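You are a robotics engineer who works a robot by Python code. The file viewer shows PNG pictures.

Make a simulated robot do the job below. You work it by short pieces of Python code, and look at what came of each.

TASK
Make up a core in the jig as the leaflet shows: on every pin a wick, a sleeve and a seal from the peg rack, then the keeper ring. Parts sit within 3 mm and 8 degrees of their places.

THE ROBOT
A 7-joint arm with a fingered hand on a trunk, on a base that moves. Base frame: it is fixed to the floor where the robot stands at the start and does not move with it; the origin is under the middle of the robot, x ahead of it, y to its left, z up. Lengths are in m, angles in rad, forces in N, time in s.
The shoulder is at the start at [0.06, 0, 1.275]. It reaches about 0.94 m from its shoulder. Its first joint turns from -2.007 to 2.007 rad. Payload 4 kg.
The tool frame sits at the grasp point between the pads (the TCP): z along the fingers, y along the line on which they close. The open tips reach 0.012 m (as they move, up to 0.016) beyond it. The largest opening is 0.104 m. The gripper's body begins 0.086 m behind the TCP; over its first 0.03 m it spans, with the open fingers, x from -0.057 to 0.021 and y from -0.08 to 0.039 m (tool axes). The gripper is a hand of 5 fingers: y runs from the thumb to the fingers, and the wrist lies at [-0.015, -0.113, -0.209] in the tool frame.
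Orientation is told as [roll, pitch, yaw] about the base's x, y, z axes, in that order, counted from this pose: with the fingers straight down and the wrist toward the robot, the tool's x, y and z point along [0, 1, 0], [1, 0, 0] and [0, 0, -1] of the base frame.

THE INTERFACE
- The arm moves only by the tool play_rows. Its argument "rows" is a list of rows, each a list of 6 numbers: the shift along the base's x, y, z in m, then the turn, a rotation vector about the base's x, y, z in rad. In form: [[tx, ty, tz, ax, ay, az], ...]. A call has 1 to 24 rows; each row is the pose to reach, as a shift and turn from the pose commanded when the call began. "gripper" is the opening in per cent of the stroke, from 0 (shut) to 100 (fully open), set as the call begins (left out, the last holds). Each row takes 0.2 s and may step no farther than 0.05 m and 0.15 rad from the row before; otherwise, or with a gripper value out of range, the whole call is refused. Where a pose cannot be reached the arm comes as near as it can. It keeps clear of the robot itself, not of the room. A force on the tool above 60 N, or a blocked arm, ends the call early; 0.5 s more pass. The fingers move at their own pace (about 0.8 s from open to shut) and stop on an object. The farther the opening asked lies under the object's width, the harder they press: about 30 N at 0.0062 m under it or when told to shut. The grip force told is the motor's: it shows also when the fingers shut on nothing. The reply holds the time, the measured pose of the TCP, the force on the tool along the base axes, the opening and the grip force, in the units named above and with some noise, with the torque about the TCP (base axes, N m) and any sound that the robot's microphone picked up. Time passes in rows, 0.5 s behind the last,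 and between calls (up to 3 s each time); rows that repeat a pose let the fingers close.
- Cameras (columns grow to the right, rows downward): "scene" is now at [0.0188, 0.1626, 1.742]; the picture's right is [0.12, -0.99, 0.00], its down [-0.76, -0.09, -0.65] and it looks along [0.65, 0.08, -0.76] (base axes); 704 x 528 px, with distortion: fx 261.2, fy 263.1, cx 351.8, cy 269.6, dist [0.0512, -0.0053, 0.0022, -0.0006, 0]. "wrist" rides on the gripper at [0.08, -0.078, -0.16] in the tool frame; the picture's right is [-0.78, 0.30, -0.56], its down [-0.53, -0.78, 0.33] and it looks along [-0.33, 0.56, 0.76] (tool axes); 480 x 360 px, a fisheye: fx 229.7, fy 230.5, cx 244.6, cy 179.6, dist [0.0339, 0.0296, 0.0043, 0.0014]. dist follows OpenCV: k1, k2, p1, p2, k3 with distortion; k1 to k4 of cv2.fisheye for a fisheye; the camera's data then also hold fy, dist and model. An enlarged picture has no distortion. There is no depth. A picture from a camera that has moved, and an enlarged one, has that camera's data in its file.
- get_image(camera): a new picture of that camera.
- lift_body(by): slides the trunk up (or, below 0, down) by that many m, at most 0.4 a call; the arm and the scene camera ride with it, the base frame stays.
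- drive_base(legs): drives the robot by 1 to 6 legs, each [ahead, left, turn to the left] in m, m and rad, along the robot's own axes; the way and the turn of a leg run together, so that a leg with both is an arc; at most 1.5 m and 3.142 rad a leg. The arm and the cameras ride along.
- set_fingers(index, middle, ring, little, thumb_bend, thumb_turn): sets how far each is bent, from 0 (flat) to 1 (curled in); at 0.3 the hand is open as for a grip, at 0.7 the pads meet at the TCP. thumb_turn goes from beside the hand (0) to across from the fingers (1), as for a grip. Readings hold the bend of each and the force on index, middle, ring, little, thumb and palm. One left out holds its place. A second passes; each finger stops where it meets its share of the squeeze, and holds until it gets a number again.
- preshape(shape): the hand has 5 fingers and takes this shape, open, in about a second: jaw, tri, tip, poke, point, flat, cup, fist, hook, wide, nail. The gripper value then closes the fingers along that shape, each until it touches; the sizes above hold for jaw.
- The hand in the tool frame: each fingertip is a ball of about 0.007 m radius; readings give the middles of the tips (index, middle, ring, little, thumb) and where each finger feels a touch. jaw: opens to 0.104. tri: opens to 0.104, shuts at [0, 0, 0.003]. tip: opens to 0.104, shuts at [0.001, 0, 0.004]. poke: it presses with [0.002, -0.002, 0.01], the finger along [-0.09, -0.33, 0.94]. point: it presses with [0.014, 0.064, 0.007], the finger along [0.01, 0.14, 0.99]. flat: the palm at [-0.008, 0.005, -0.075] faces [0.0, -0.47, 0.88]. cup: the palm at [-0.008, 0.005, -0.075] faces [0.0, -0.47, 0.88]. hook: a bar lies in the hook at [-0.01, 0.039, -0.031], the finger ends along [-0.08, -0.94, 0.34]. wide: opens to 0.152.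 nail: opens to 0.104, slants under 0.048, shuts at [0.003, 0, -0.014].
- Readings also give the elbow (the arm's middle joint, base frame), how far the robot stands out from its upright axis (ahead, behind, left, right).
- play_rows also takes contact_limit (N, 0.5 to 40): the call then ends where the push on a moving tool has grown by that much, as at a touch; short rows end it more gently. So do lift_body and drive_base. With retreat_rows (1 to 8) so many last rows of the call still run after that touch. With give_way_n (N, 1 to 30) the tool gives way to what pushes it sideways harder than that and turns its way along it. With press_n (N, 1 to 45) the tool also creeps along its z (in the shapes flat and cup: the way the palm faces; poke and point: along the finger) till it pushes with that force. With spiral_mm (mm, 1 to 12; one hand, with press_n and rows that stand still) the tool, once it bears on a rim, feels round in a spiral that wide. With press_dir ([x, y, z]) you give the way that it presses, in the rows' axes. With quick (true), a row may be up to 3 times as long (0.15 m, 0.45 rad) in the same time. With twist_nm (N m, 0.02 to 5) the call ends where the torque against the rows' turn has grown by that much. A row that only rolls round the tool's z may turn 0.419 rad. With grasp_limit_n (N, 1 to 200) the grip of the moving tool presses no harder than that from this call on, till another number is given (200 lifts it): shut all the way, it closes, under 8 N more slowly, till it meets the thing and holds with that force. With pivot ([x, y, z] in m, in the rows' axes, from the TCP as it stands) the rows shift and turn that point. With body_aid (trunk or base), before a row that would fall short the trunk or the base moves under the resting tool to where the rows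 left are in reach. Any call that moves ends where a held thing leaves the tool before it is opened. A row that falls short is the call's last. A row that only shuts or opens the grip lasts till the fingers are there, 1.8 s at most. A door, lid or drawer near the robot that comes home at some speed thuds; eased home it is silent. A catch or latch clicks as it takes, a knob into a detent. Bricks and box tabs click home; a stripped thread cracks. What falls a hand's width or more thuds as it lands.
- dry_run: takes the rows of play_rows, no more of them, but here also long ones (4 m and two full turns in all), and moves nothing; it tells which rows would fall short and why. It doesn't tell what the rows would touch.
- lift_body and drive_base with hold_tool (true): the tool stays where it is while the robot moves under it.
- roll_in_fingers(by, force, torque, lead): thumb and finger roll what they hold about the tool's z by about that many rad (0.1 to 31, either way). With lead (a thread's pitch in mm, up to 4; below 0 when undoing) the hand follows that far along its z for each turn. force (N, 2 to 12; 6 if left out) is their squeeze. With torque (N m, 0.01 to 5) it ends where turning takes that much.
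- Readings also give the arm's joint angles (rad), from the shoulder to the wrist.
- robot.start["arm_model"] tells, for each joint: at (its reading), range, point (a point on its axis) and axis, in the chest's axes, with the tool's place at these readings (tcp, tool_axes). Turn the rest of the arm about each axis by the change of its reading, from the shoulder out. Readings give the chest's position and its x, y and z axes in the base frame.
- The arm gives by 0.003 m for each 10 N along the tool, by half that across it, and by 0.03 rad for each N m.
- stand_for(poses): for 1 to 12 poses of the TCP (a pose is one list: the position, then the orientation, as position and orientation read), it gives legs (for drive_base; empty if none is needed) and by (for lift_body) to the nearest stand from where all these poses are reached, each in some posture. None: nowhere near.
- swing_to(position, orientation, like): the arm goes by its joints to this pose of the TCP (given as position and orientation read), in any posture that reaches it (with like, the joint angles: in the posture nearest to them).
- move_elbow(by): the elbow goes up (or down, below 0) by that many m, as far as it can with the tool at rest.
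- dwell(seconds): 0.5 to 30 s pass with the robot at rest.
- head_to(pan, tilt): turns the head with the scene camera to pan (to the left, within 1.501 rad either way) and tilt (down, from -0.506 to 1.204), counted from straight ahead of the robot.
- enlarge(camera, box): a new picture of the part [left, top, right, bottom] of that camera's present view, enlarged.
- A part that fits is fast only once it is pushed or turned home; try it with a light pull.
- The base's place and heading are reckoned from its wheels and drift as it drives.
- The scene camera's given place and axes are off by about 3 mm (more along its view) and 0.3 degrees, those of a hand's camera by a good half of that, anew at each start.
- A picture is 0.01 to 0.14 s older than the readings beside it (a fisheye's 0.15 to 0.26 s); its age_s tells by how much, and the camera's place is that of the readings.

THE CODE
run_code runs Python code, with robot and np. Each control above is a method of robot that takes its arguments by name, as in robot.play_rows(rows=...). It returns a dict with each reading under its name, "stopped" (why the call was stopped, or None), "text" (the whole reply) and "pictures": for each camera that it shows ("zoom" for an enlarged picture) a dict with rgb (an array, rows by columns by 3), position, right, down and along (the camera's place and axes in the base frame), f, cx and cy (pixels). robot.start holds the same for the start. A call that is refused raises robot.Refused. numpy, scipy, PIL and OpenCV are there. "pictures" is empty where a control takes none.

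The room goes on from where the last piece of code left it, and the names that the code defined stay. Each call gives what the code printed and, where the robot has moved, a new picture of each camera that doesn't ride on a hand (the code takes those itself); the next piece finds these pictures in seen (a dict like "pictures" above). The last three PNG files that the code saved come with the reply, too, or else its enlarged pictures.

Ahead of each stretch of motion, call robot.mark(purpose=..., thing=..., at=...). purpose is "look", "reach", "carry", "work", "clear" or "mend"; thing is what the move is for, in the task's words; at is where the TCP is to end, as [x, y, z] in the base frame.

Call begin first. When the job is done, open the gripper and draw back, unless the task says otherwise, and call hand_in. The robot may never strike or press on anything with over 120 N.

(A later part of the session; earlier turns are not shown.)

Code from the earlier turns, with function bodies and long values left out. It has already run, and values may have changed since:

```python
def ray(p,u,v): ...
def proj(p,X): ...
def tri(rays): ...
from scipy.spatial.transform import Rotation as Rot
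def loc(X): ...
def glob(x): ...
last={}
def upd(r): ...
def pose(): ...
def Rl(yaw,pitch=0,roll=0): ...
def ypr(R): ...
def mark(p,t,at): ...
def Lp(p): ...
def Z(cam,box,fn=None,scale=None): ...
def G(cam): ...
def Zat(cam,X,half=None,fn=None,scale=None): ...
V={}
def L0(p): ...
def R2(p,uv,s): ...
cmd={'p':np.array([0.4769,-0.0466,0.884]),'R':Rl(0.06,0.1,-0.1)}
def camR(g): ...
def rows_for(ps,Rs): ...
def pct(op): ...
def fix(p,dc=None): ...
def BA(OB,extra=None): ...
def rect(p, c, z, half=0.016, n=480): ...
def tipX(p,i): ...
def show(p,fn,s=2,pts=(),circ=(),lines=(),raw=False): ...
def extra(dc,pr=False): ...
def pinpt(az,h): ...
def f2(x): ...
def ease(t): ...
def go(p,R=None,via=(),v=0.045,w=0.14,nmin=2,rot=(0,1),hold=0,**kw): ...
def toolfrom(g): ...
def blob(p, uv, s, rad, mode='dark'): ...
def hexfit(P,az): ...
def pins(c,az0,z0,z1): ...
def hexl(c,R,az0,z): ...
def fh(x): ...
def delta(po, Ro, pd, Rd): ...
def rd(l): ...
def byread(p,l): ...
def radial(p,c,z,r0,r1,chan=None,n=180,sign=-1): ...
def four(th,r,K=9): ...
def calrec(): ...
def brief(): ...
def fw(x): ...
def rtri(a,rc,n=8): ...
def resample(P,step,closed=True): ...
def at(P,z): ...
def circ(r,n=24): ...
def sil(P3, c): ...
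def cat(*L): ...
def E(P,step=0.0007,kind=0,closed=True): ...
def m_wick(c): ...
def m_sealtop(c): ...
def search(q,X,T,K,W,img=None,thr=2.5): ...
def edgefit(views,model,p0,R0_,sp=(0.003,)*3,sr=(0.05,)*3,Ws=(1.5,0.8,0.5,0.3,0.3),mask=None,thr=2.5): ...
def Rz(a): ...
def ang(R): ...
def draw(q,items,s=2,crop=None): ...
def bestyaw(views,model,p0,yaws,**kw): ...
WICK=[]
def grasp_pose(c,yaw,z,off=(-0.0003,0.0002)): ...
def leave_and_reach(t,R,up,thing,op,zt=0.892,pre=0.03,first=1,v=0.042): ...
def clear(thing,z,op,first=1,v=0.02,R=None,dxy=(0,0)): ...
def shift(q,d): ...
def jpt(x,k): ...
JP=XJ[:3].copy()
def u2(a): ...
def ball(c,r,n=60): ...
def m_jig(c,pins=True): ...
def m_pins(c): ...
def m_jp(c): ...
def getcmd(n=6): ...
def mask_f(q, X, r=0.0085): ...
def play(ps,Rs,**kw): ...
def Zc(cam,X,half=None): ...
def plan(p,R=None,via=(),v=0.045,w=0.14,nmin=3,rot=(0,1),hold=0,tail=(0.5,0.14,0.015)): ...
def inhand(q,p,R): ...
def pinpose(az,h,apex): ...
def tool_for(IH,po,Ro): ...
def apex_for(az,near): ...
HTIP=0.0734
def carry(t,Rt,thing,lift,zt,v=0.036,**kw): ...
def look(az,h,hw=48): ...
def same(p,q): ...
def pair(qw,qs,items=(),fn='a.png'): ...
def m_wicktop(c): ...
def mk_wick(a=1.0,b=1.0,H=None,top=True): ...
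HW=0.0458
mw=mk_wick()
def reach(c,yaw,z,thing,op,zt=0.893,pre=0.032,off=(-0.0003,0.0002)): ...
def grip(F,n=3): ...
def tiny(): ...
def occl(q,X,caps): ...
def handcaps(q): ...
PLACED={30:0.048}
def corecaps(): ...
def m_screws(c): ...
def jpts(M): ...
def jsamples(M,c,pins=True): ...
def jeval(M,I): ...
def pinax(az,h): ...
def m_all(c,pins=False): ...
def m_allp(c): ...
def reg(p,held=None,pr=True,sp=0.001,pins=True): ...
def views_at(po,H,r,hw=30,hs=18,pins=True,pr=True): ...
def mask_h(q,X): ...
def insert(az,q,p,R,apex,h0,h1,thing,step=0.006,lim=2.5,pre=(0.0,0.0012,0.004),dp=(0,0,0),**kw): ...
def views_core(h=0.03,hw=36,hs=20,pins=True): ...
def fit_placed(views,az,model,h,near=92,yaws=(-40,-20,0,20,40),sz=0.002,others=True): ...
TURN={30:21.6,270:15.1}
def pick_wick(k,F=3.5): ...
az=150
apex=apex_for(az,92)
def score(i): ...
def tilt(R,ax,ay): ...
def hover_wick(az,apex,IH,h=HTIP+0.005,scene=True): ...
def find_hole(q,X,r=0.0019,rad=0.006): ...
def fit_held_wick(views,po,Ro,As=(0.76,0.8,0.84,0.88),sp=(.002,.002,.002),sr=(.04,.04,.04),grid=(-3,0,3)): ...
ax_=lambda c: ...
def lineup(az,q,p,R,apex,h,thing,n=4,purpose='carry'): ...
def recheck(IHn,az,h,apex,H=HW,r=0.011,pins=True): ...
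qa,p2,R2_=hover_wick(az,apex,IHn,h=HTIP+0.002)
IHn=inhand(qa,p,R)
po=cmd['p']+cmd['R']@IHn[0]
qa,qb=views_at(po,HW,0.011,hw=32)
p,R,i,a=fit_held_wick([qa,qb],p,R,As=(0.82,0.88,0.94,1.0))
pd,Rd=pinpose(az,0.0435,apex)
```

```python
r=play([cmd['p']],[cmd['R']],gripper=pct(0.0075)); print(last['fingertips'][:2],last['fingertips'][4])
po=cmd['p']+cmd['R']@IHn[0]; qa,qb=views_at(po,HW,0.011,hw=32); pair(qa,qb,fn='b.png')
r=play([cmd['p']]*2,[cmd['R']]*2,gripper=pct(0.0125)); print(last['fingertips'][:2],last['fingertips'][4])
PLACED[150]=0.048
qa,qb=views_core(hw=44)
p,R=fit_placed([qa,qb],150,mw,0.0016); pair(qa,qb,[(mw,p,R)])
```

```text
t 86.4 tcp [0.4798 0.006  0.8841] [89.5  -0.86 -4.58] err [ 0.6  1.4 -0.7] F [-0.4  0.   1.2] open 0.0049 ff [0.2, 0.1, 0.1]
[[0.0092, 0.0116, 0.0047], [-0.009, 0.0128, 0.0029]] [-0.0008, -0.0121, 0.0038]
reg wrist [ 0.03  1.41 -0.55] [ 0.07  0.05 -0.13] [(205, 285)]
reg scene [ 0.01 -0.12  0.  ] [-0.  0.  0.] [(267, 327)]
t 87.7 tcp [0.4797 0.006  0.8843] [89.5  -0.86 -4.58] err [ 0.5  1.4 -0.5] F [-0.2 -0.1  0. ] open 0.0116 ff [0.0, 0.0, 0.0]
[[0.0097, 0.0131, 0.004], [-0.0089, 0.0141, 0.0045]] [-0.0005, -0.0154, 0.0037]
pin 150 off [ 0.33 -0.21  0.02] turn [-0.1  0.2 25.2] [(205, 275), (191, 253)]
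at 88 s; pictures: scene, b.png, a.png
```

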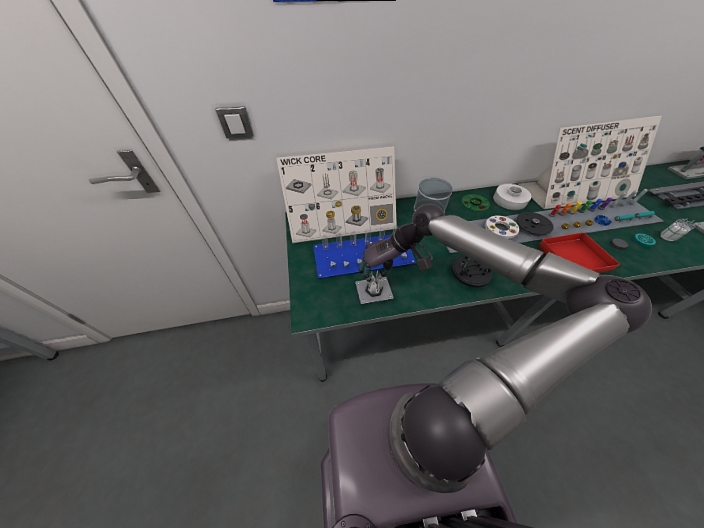

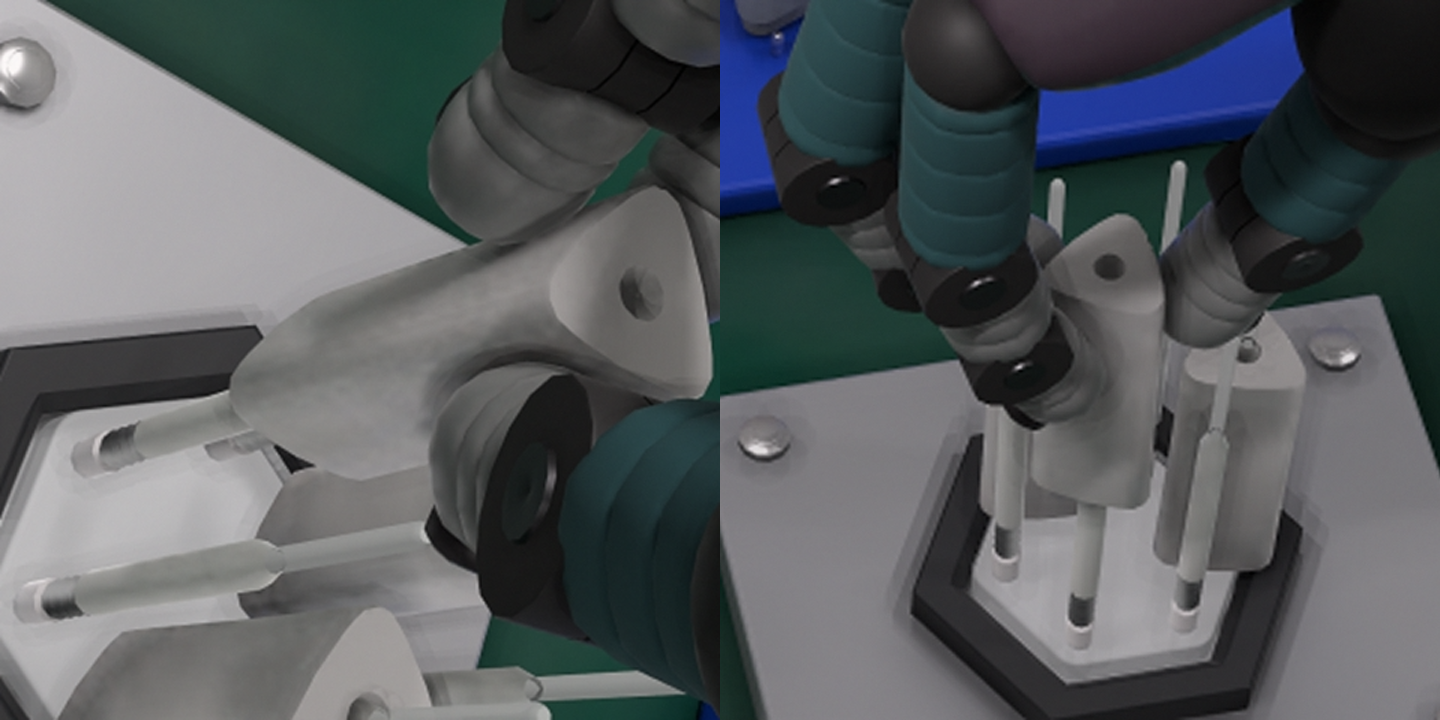

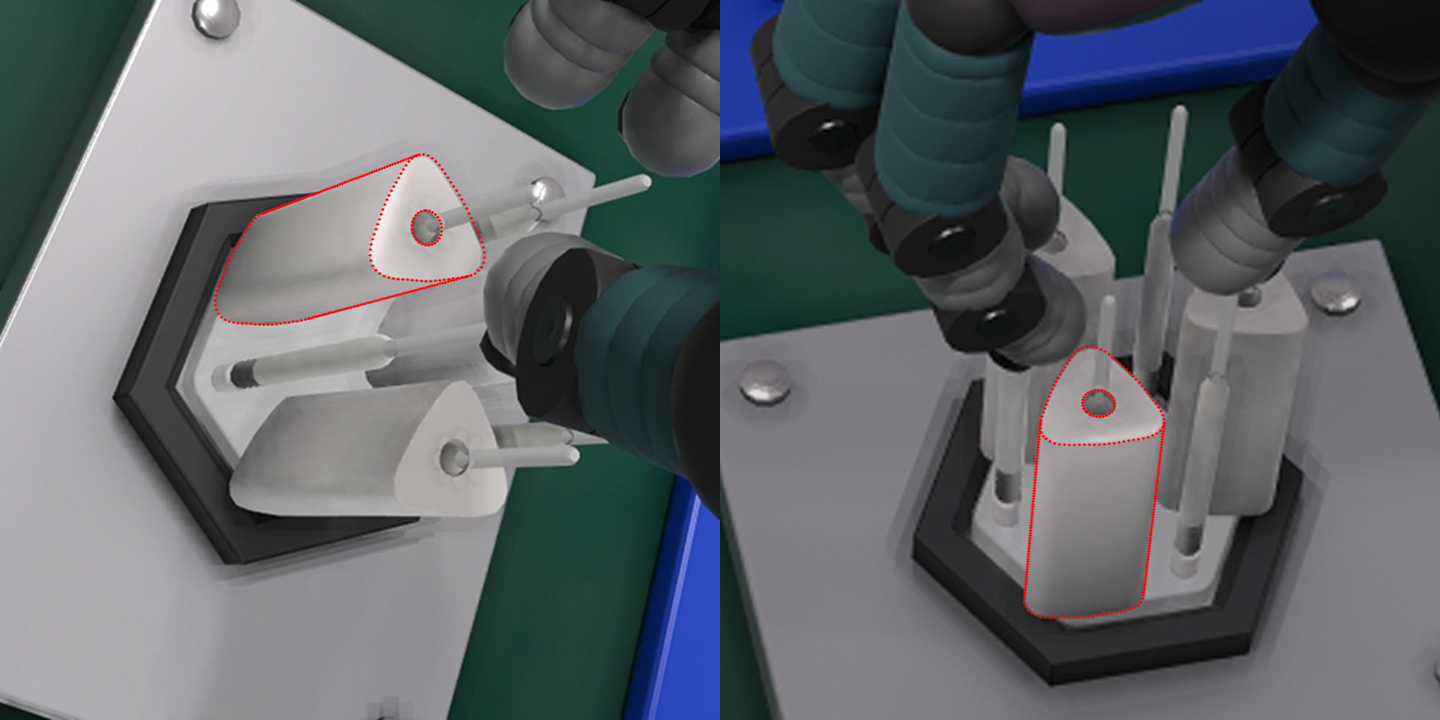

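```python
TURN[150]=25.2
NAT=np.array([-0.0011,0.0011])
def pick_wick(k,F=2.8):
    yaw=ang(WICK[k][1])[2]+120
    reach(WICK[k][0],yaw,0.8320,'wick',0.026,off=NAT)
    q=fix(Zc('wrist',WICK[k][0]+[0,0,0.025],36))
    p,R,i=edgefit([q],mw,*WICK[k],sp=(.003,.003,.0005),sr=(.003,.003,.05),Ws=(3,2,1,.5,.3,.3),mask=mask_f,thr=1.5)
    IH=inhand(q,p,R@Rz(120)); print('wick in tool',np.round(IH[0]*1000,1),'yaw',np.round(ang(R)[2]+120-yaw,1),i['in'])
    if np.hypot(*(IH[0][:2]-NAT))>0.0028: raise Exception('off')
    grip(F)
    b=np.r_[NAT+1.2*(IH[0][:2]-NAT),0.042]; d=np.r_[NAT,0.042-HW]-b; d/=np.linalg.norm(d)
    return b,Rot.from_rotvec(np.cross(IH[1][:,2],d)).as_matrix()@IH[1]
def fit_held_wick(views,po,Ro,As=(0.77,0.81,0.85,0.89),grid=(-3,0,3)):
    q=views[0]; T0=po+Ro@[0,0,HW]; H=[find_hole(v,T0) for v in views]; rs=[ray(v,*h[0]) for v,h in zip(views,H)]
    top,e=tri(rs) if len(views)>1 else (T0,[1])
    # the top lies on the hand camera's ray, near the grip's middle
    o,d=rs[0]; ot,dt=q['R'].T@(o-q['tcp']),q['R'].T@d
    s=((NAT+[0,0.0003]-ot[:2])@dt[:2]/0.0006**2+(-0.004-ot[2])*dt[2]/0.0012**2)/(dt[:2]@dt[:2]/0.0006**2+dt[2]**2/0.0012**2); top1=o+s*d
    print('  top: stereo',np.round(q['R'].T@(top-q['tcp'])*1000,1),'miss',round(max(e)*1000,2),[round(float(h[1])) for h in H],'prior',np.round(q['R'].T@(top1-q['tcp'])*1000,1))
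    if max(e)>0.0006 or np.linalg.norm(top-top1)>0.0025: top=top1; print('  (hand view only)')
    m0=mk_wick(0.81,0.97); mt=lambda c:(lambda X,T,K:(X-[0,0,HW],T,K))(*m0(c+[0,0,HW])); out=[]
    mk=lambda v,X: mask_f(v,X)&(mask_h(v,X) if v['cam']=='scene' else True)
    for ax in grid:
        for ay in grid:
            d=top-po; v=np.cross(Ro[:,2],d/np.linalg.norm(d)); R=tilt(Rot.from_rotvec(v).as_matrix()@Ro,ax,ay)
            p,R,i=edgefit(views,mt,top,R,sp=(.0002,)*3,sr=(.04,.04,.04),Ws=(1.5,.8,.4),mask=mk,thr=1.2); out.append((p,R,i))
    p,R,i=max(out,key=lambda o:score(o[2])); out=[]
    for a in As:
        for b in (0.94,0.97,1.0):
            m0=mk_wick(a,b); out.append((edgefit(views,mt,top,R,sp=(.0002,)*3,sr=(.02,.02,.05),Ws=(.8,.5,.3,.3),mask=mk,thr=1.2),(a,b)))
    out.sort(key=lambda o:-score(o[0][2])); B=[o[0][0]-o[0][1]@[0,0,HW] for o in out[:4]]
    print('  spread',np.round(np.std(B,0)*1000,2))
    (p,R,i),a=out[0]; return np.mean(B,0),R,i,a
IH=pick_wick(3)
az=210; apex=apex_for(az,152)-4
t,Rt=tool_for(IH,*pinpose(az,HTIP+0.004,apex))
r=carry(t,Rt,'wick',0.035,t[2]+0.010); print(last['joint angles'])
qa,p,R=hover_wick(az,apex,IH,h=HTIP+0.004)
```

```text
t 90.3 tcp [ 0.6626 -0.0224  0.8332] [111.27  -0.06   0.06] err [ 1.4 -0.1  1.2] F [ 0.2 -0.6  0.2] open 0.0246 ff [0.0, 0.1, 0.0]
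wick in tool [-0.   0.7 43.4] yaw 0.7 [(196, 251)]
t 92.0 tcp [ 0.6627 -0.0224  0.833 ] [111.27  -0.11   0.06] err [1.5 0.  1. ] F [-0.1 -0.1  0.2] open 0.0031 ff [2.2, 1.4, 3.4]
  > touch: [[0.0043, 0.0061, 0.0052], [-0.0038, 0.0079, 0.0044], -, -, [-0.0002, -0.006, 0.0034]]
tips [[0.0091, 0.0081, 0.0032], [-0.0093, 0.0112, 0.0037], [-0.0007, -0.0121, 0.0033]]
t 94.9 tcp [ 0.4795 -0.0115  0.917 ] [147.09  -0.06  -2.75] err [ 0.1  1.4 -0.7] F [-0.2  0.   0. ] open 0.0056 ff [1.4, 1.4, 2.9]
  > touch: [[0.0048, 0.0055, 0.0031], [-0.0039, 0.0069, 0.003], -, -, [-0.0015, -0.0049, 0.0031]]
[0.867, 1.356, 1.546, 1.454, -0.738, 1.778, -1.934]
reg wrist [-1.2   1.53  1.5 ] [-0.06 -0.07 -0.14] [(249, 405)]
reg scene [ 0.04 -0.1   0.01] [-0.  0.  0.] [(293, 376)]
  top: stereo [-0.7  1.1 -3.4] miss 0.0 [179, 47] prior [-0.8  1.2 -3.1]
  spread [0.09 0.11 0.02]
off [-1.66 -0.16  1.14] [-2.3  0.   2.2] squash (0.81, 1.0) [(123, 145), (23, 71)] in tool [ 1.9 -0.1 42.3] [-0.8  1.3 -3.4]
at 95 s; pictures: scene, a.png
```

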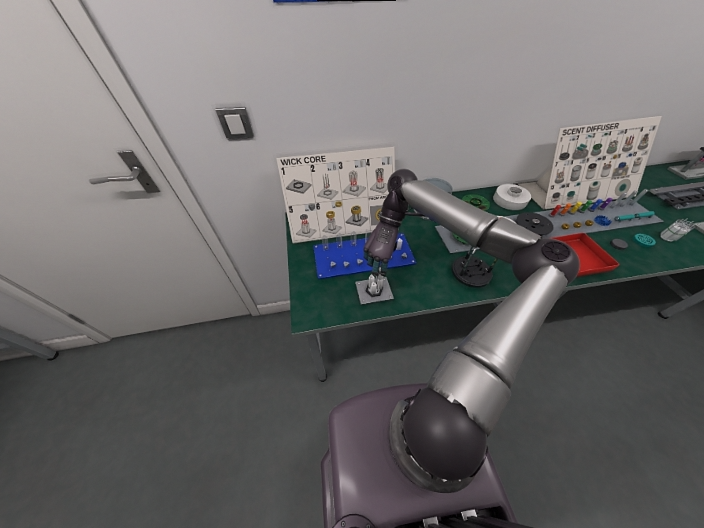

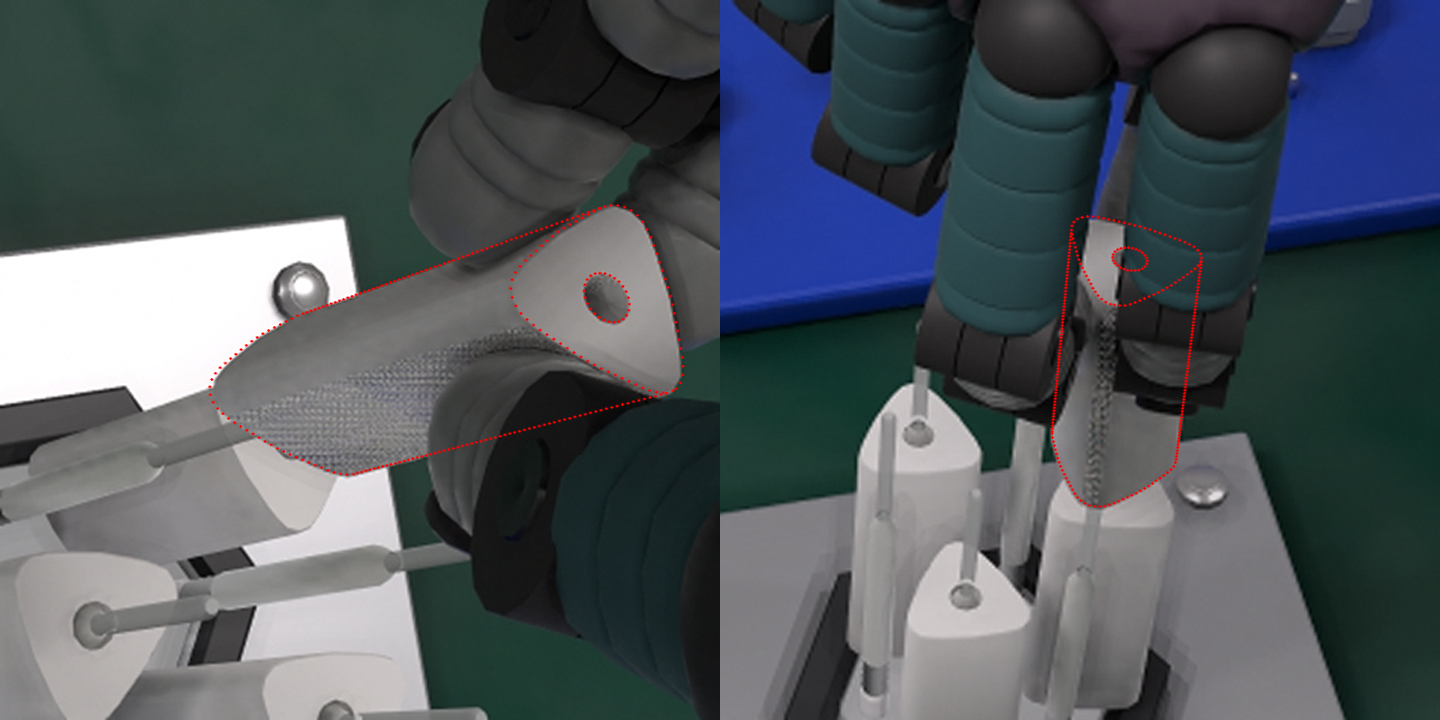

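```python
CE=np.array([-0.0004,0.0003])
def slack(q): return np.r_[0.5*((q['tcp']-cmd['p'])[:2]-CE),0]
def thread_wick(az,q,p,R,apex):
    r,IHn=insert(az,q,p,R,apex,HTIP+0.0025,0.0465,'wick',step=0.005,lim=2,pre=(0,0.0015,0.004,0.007),dp=slack(q))
    po=cmd['p']+cmd['R']@IHn[0]; qa,qb=views_at(po,HW,0.011,hw=32,pr=False)
    uv,_=find_hole(qa,qa['tcp']+qa['R']@(IHn[0]+IHn[1]@[0,0,HW])); T0=qa['tcp']+qa['R']@(IHn[0]+IHn[1]@[0,0,HW])
    mv=np.linalg.norm(uv-proj(qa,T0)[0])/qa['f']*0.19*1000; h=(qa['tcp']+qa['R']@IHn[0]-pinax(az,0))[2]
    print('true-cmd',np.round((qa['tcp']-cmd['p'])*1000,1),'top moved in picture',round(mv,1),'foot height',round(h*1000,1))
    pair(qa,qb,[(mk_wick(0.81,0.98),qa['tcp']+qa['R']@IHn[0],qa['R']@IHn[1])],fn='b.png')
    return mv<2.0 and h<0.056 and _>50
def drop_wick(az):
    mark('clear','wick',cmd['p']+[0,0,0.004])
    play([cmd['p']]*2+[cmd['p']+[0,0,d] for d in (0.003,0.004)],[cmd['R']]*4,gripper=pct(0.024))
    PLACED[az]=0.048; qa,qb=views_core(hw=44); it=[]
    for a in PLACED:
        p,R=fit_placed([qa,qb],a,mw,0.0016,yaws=(-20,0,20,40)); it.append((mw,p,R)); TURN[a]=ang(pinpose(a,0,apex_for(a,92))[1].T@R)[2]
    pair(qa,qb,it[-1:])
if thread_wick(az,qa,p,R,apex): drop_wick(az)
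```

```text
t 97.2 tcp [ 0.481  -0.013   0.8866] [145.3   -1.09  -4.76] err [-0.1  0.3  1. ] F [ 0.1 -0.3 -0.6] open 0.0056 ff [1.4, 1.4, 2.9]
  > touch: [[0.0054, 0.0056, 0.0039], [-0.0037, 0.0057, 0.002], -, -, [-0.0011, -0.0048, 0.0031]]
true-cmd [-1.4 -0.   2.5] top moved in picture 0.2 foot height 47.5
t 99.1 tcp [ 0.4807 -0.0148  0.8888] [145.3   -1.09  -4.76] err [-0.4 -1.5 -0.8] F [-0.  -0.2  0.7] open 0.0237 ff [0.0, 0.0, 0.1]
pin 30 off [ 0.2  -0.11  0.1 ] turn [-0.3 -0.1 19.9] [(84, 98), (90, 101)]
pin 270 off [ 0.16 -0.03  0.05] turn [ 0.1 -0.1 14.6] [(200, 266), (34, 43)]
pin 150 off [ 0.35 -0.21 -0.1 ] turn [-0.1  0.1 24.4] [(95, 127), (176, 258)]
pin 210 off [ 0.12 -0.05 -0.05] turn [ 0.2  0.2 -3.6] [(167, 224), (83, 174)]
at 99 s; pictures: scene, b.png, a.png
```

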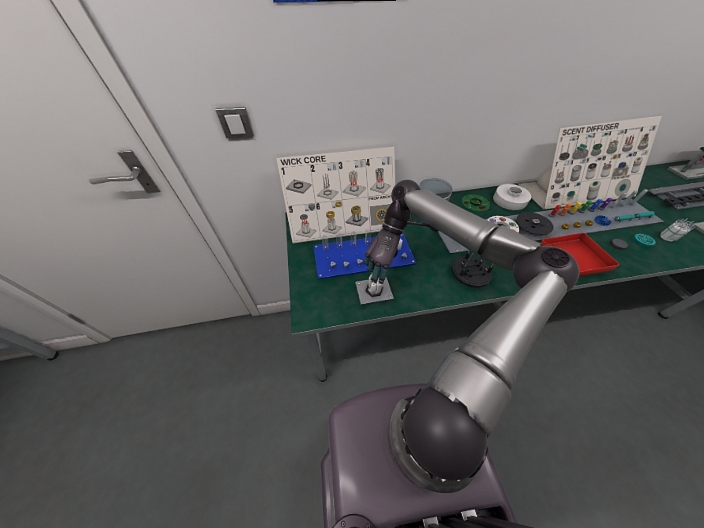

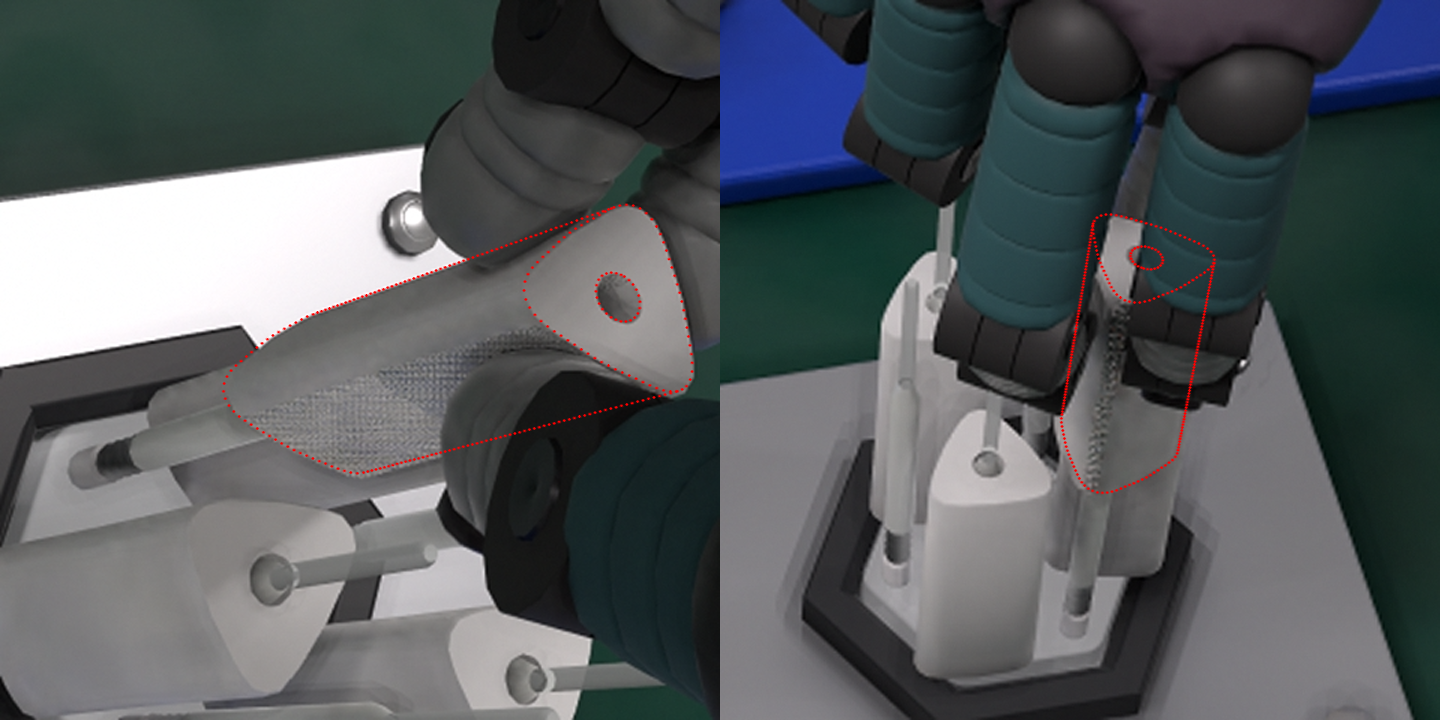

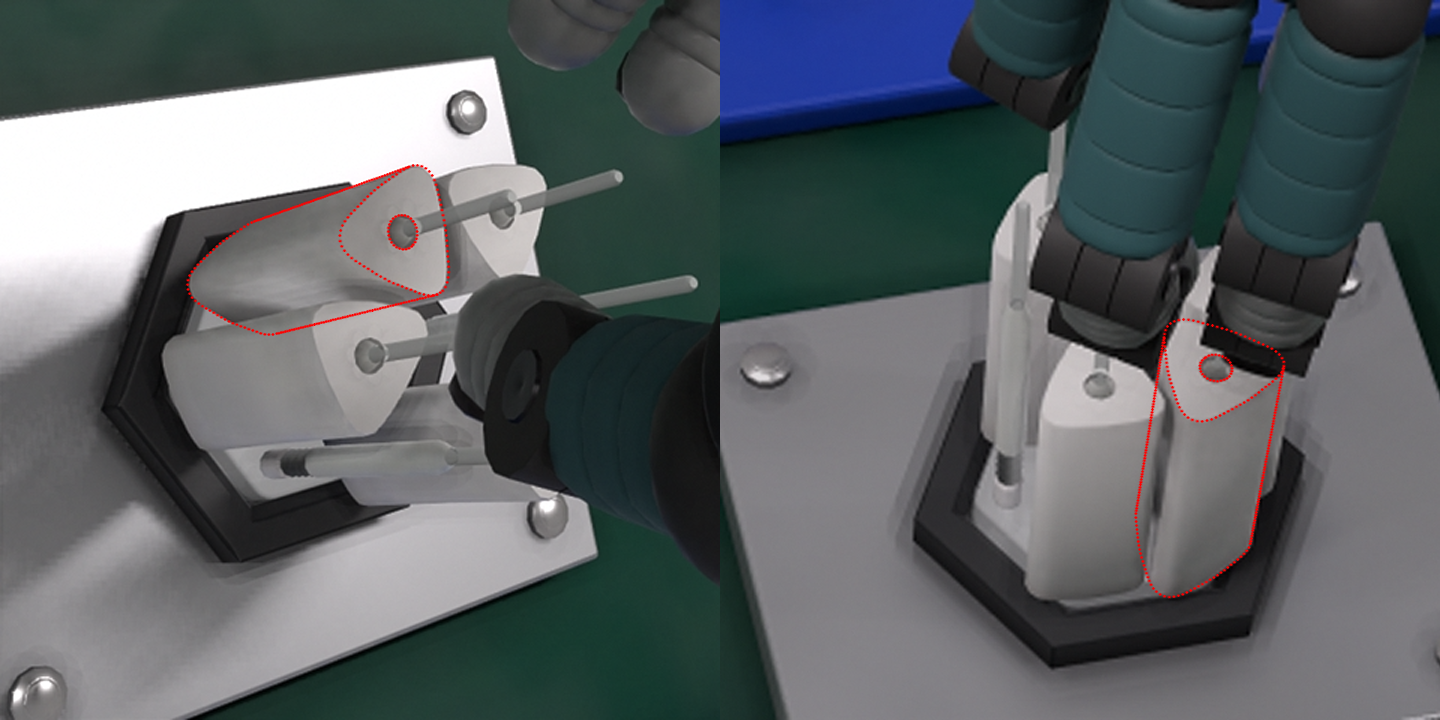

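```python
import inspect
qa,qb=views_core(hw=44); pair(qa,qb,[])
```

```text
at 99 s; pictures: a.png
```

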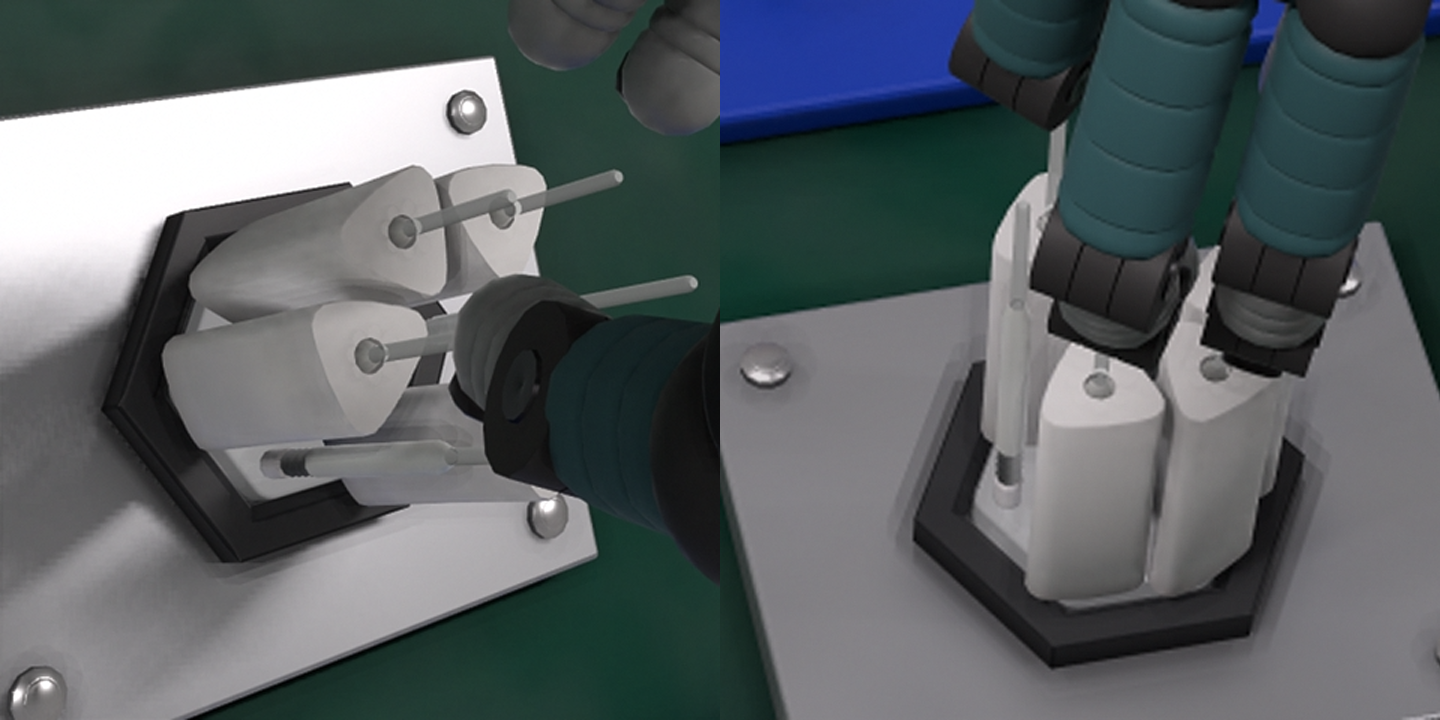

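```python
IH=pick_wick(4); az=90; apex=apex_for(az,152)-3
t,Rt=tool_for(IH,*pinpose(az,HTIP+0.004,apex)); carry(t,Rt,'wick',0.035,t[2]+0.010)
qa,p,R=hover_wick(az,apex,IH,h=HTIP+0.004)
```

```text
t 101.7 tcp [ 0.6639 -0.0758  0.8318] [100.15   0.11   0.11] err [ 0.3  0.4 -0.2] F [-0.1  0.1  0.4] open 0.0245 ff [0.1, 0.0, 0.1]
wick in tool [ 0.9  0.7 43.4] yaw 0.2 [(193, 249)]
t 103.2 tcp [ 0.6639 -0.0758  0.8316] [100.15   0.11   0.11] err [ 0.3  0.4 -0.4] F [ 0.  0. -0.] open 0.0053 ff [1.7, 1.8, 3.2]
  > touch: [[0.0038, 0.0061, 0.004], [-0.0038, 0.0075, 0.0038], -, -, [-0.0005, -0.0052, 0.003]]
tips [[0.0095, 0.0082, 0.0043], [-0.0075, 0.0112, 0.0036], [0.0003, -0.0105, 0.0028]]
t 106.2 tcp [0.4938 0.0158 0.918 ] [148.69   0.23  -1.83] err [-0.7 -0.1  0.3] F [ 0.9 -0.1  0.2] open 0.0055 ff [1.3, 1.5, 2.6]
  > touch: [[0.0037, 0.0049, 0.0039], [-0.0049, 0.0054, 0.0024], -, -, [-0.0001, -0.0052, 0.0031]]
reg wrist [-1.29 -0.32  0.17] [-0.1  -0.11 -0.15] [(330, 470)]
reg scene [ 0.06 -0.11  0.04] [-0.  0. -0.] [(335, 413)]
  top: stereo [-2.1  0.2 -3.7] miss 1.33 [147, 40] prior [-1.1  0.8 -2.8]
  (hand view only)
  spread [0.11 0.11 0.07]
off [-2.25  2.13 -0.72] [2.8 1.2 0.9] squash (0.81, 1.0) [(101, 119), (45, 81)] in tool [-0.2  2.5 42.9] [-1.2  1.  -2.9]
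at 106 s; pictures: scene, a.png
```

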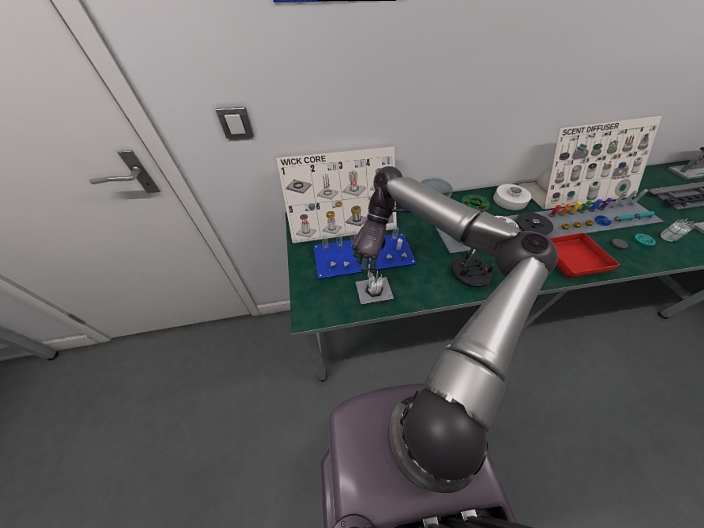

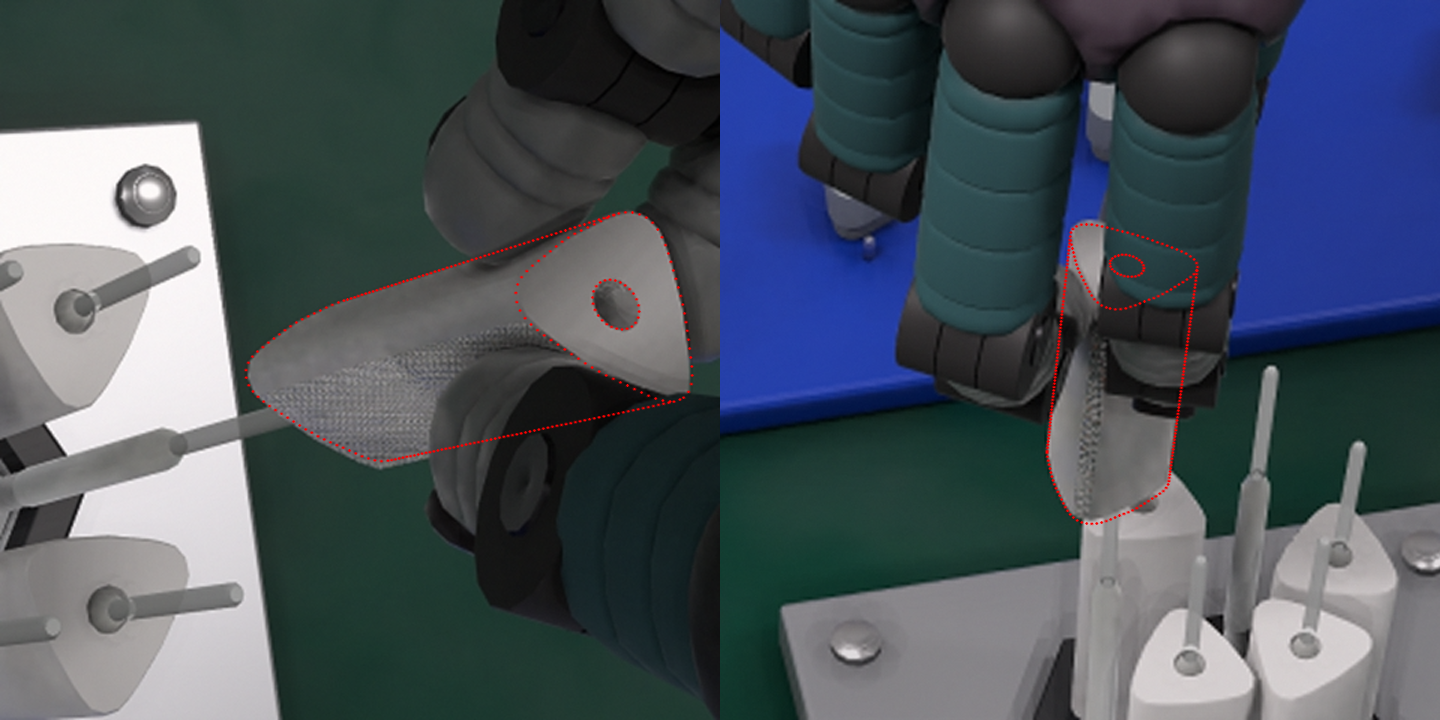

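```python
ok=thread_wick(az,qa,p,R,apex); print(ok)
if ok: drop_wick(az)
```

```text
t 108.5 tcp [0.4955 0.0147 0.8873] [148.18   2.58  -0.06] err [ 0.1 -0.2 -0.3] F [ 0.1  0.4 -0.3] open 0.005 ff [1.4, 1.2, 2.3]
  > touch: [[0.0043, 0.0044, 0.0042], [-0.0048, 0.006, 0.0036], -, -, [0.0007, -0.0055, 0.0026]]
true-cmd [-0.6  0.2  1.7] top moved in picture 0.2 foot height 48.1
True
t 110.6 tcp [0.495  0.0153 0.8918] [148.23   2.58  -0.06] err [-0.3  0.4  0.2] F [ 0.2 -1.2  0.4] open 0.0235 ff [0.1, 0.0, 0.1]
pin 30 off [ 0.29  0.07 -0.05] turn [-0.6 -0.2 20.5] [(220, 267), (16, 55)]
pin 270 off [ 0.06 -0.05 -0.14] turn [ 0.2  0.2 14.5] [(197, 266), (137, 197)]
pin 150 off [ 0.17 -0.31 -0.08] turn [ 0.1  0.  23.6] [(141, 184), (177, 268)]
pin 210 off [ 0.09 -0.03 -0.06] turn [ 0.   0.1 -4.6] [(165, 219), (166, 272)]
pin 90 off [ 0.12 -0.02  0.04] turn [ 0.3 -0.3  3.1] [(116, 201), (112, 130)]
at 111 s; pictures: scene, b.png, a.png
```

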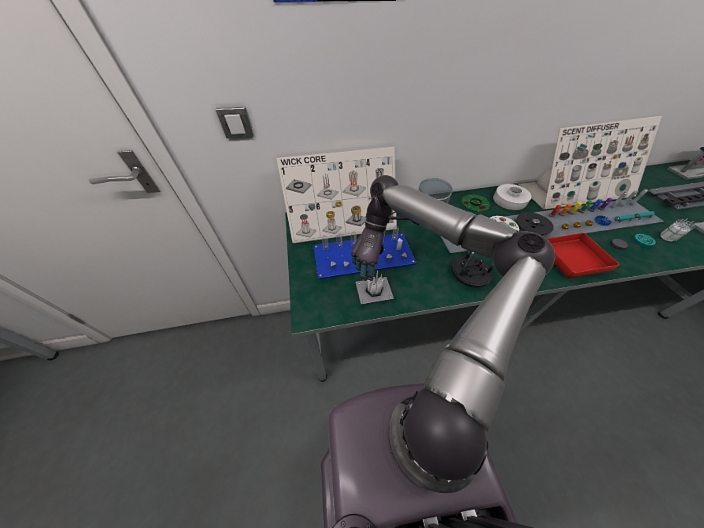

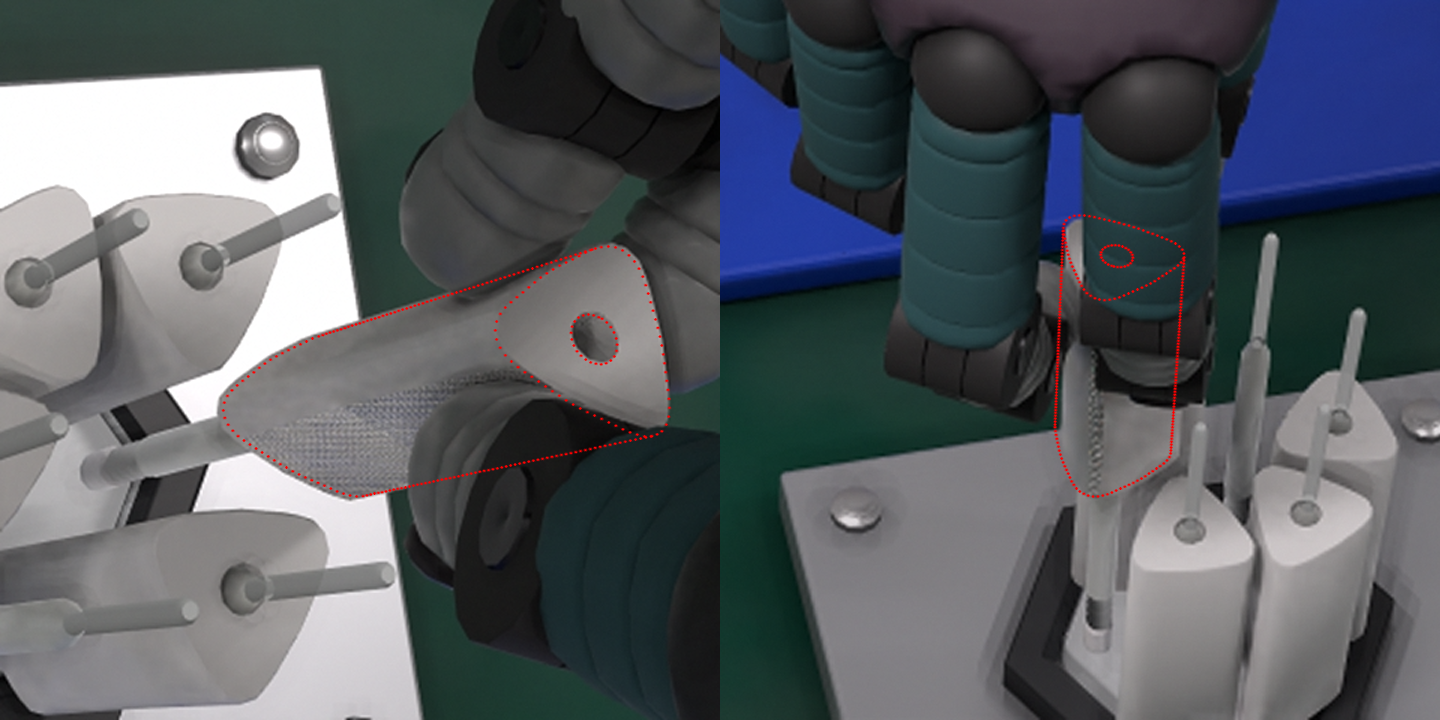

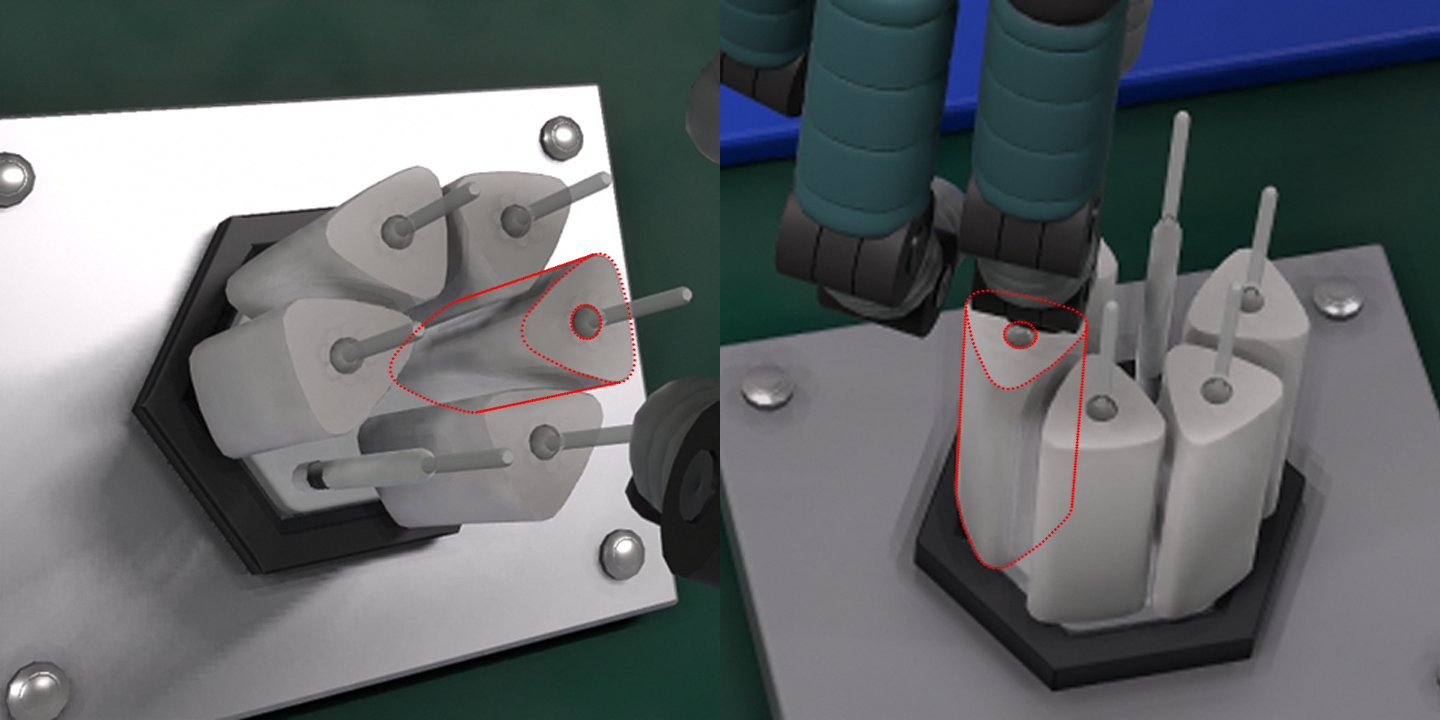

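```python
SLP=[np.array([0.7085+0.0025*k,0.1435-0.054*k,0.789]) for k in range(6)]
def pick_wick(k,F=2.8,hook=None):
    yaw=ang(WICK[k][1])[2]+120
    reach(WICK[k][0],yaw,0.8320,'wick',0.026,off=NAT)
    if hook: hook()
    q=fix(Zc('wrist',WICK[k][0]+[0,0,0.025],36))
    p,R,i=edgefit([q],mw,*WICK[k],sp=(.003,.003,.0005),sr=(.003,.003,.05),Ws=(3,2,1,.5,.3,.3),mask=mask_f,thr=1.5)
    IH=inhand(q,p,R@Rz(120)); print('wick in tool',np.round(IH[0]*1000,1),'yaw',np.round(ang(R)[2]+120-yaw,1),i['in'])
    if np.hypot(*(IH[0][:2]-NAT))>0.0028: raise Exception('off')
    grip(F)
    b=np.r_[NAT+1.2*(IH[0][:2]-NAT),0.042]; d=np.r_[NAT,0.042-HW]-b; d/=np.linalg.norm(d)
    return b,Rot.from_rotvec(np.cross(IH[1][:,2],d)).as_matrix()@IH[1]
def hook():
    for k in range(6):
        for cam,half in (('wrist',36),('scene',20)):
            try: V['SL%s%d'%(cam[0],k)]=Zc(cam,SLP[k]+[0,0,0.03],half)
            except Exception as e: print(k,cam,e)
    V['SLfull']=G('wrist')
IH=pick_wick(5,hook=hook); az=330; apex=apex_for(az,152)-4
t,Rt=tool_for(IH,*pinpose(az,HTIP+0.004,apex)); carry(t,Rt,'wick',0.035,t[2]+0.010)
qa,p,R=hover_wick(az,apex,IH,h=HTIP+0.004)
```

```text
Traceback (most recent call last):
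  File "code92", line 19, in <module>
    IH=pick_wick(5,hook=hook); az=330; apex=apex_for(az,152)-4
  File "code92", line 4, in pick_wick
    reach(WICK[k][0],yaw,0.8320,'wick',0.026,off=NAT)
    ~~~~~^^^^^^^^^^^^^^^^^^^^^^^^^^^^^^^^^^^^^^^^^^^^
  File "code60", line 11, in reach
    if not d.startswith('every'): raise Exception(d)
                                  ^^^^^^^^^^^^^^^^^^
Exception: would fall short: row 7, 8, 10, 11 (row 7: joint 6 at its end (1 is at the shoulder); short by 0.006 m and 0.017 rad; no clear posture reaches the last pose from here; it does with the base 0.1 m ahead and 0.0 to the left; it does with the tool turned by [0.07, -0.262, 0.0] rad about the base axes; with body_aid the robot looks for a place from which the rows are in reach)
fingertips at the last pose, as now bent (base frame): [[0.854, -0.233, 0.828], [0.863, -0.218, 0.828], [0.893, -0.217, 0.887], [0.9, -0.208, 0.894], [0.892, -0.245, 0.829]]
at 111 s; pictures: scene
```

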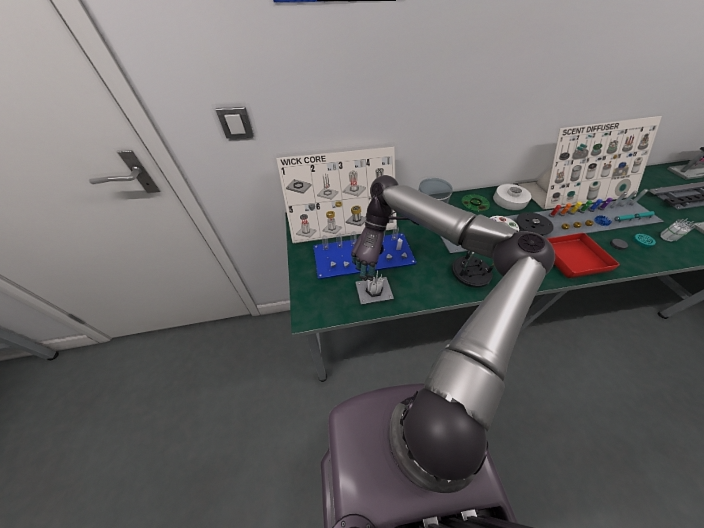

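```python
print(last['text'] if 'text' in last else last)
print([ (j['range']) for j in robot.start['arm_model']['joints']] if 'joints' in robot.start['arm_model'] else robot.start['arm_model'])
for k in range(6):
    out=[]
    for yaw in (60,80,100,110,120,130,140):
        t,R_=grasp_pose(SLP[k],yaw,0.8435)
        ps,Rs=plan(t,R_,via=[[t[0],t[1],0.89]],rot=(0.1,0.8))
        out.append((yaw,robot.dry_run(rows=rows_for(ps,Rs))['text'][:5]))
    print(k,out)
```

```text
time_s: 110.6
position: [0.6512, -0.2095, 0.8918]
orientation: [-0.001, 0.045, -3.108]
ft_force: [0.9, -0.9, 0.4]
torque: [-0.01, 0.01, -0.02]
opening: 0.0235
finger_force: 0.1
shape: tri
bend: [0.61, 0.61, 0.95, 0.96, 0.61, 1.0]
finger forces: [0.1, 0.0, 0.0, 0.0, 0.1, 0.0]
fingertips: [[0.0078, 0.0187, 0.0039], [-0.0088, 0.019, 0.0037], [-0.0245, -0.0068, -0.055], [-0.0359, -0.0085, -0.0621], [-0.0013, -0.0202, 0.003]]
joint angles: [0.761, 1.368, 1.487, 1.419, -0.796, 1.733, -1.911]
elbow: [0.6385, -0.5246, 1.1256]
joints allow a turn about the tool's z of: [2.269, -1.222]
trunk travel left (down, up): [-0.633, 0.357]
robot x, y, heading: [0.2479, -0.4969, 0.588]
stands out: [0.655, 0.276, 0.276, 0.315]
chest position: [0.2522, -0.4957, 1.0525]
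chest axes: [[0.8311, 0.5561, -0.0018], [-0.5561, 0.8311, 0.0001], [0.0015, 0.0009, 1.0]]
head pan, tilt: [-0.15, 0.901]
{'at': [0.30002, 0.33388, 0.10612, 2.22599, -1.06413, -0.10472, 0.88087], 'range': [[-1.95477, 1.95477], [-0.31416, 2.70526], [-2.56563, 2.56563], [0.03491, 2.6529], [-2.86234, 2.86234], [-2.00713, 2.00713], [-3.00197, 3.00197]], 'point': [[0.0588, -0.0005, -0.0998], [0.0586, -0.0005, 0.0002], [0.0914, -0.0107, 0.0994], [0.1678, -0.0345, 0.331], [0.2291, -0.0436, 0.2376], [0.3592, -0.0627, 0.0393], [0.4014, -0.0627, -0.0166]], 'axis': [[0.0011, 0.0004, -1.0], [0.2955, 0.9554, 0.0007], [0.312, -0.0972, 0.9451], [0.1981, 0.9795, 0.0353], [0.5467, -0.0805, -0.8335], [-0.6152, 0.6367, -0.465], [0.6031, 0.0002, -0.7977]], 'slides': [False, False, False, False, False, False, False], 'tcp': [0.473, -0.0477, -0.1698], 'tool_axes': [[0.0001, 1.0, 0.0003], [1.0, -0.0001, 0.0016], [0.0016, 0.0003, -1.0]]}
0 [(60, 'every'), (80, 'every'), (100, 'every'), (110, 'would'), (120, 'would'), (130, 'would'), (140, 'would')]
1 [(60, 'every'), (80, 'every'), (100, 'every'), (110, 'would'), (120, 'would'), (130, 'would'), (140, 'would')]
2 [(60, 'every'), (80, 'every'), (100, 'every'), (110, 'would'), (120, 'would'), (130, 'would'), (140, 'would')]
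3 [(60, 'every'), (80, 'every'), (100, 'would'), (110, 'would'), (120, 'would'), (130, 'would'), (140, 'would')]
4 [(60, 'every'), (80, 'every'), (100, 'would'), (110, 'would'), (120, 'would'), (130, 'would'), (140, 'would')]
5 [(60, 'every'), (80, 'would'), (100, 'would'), (110, 'would'), (120, 'would'), (130, 'would'), (140, 'would')]
at 111 s; pictures: scene
```

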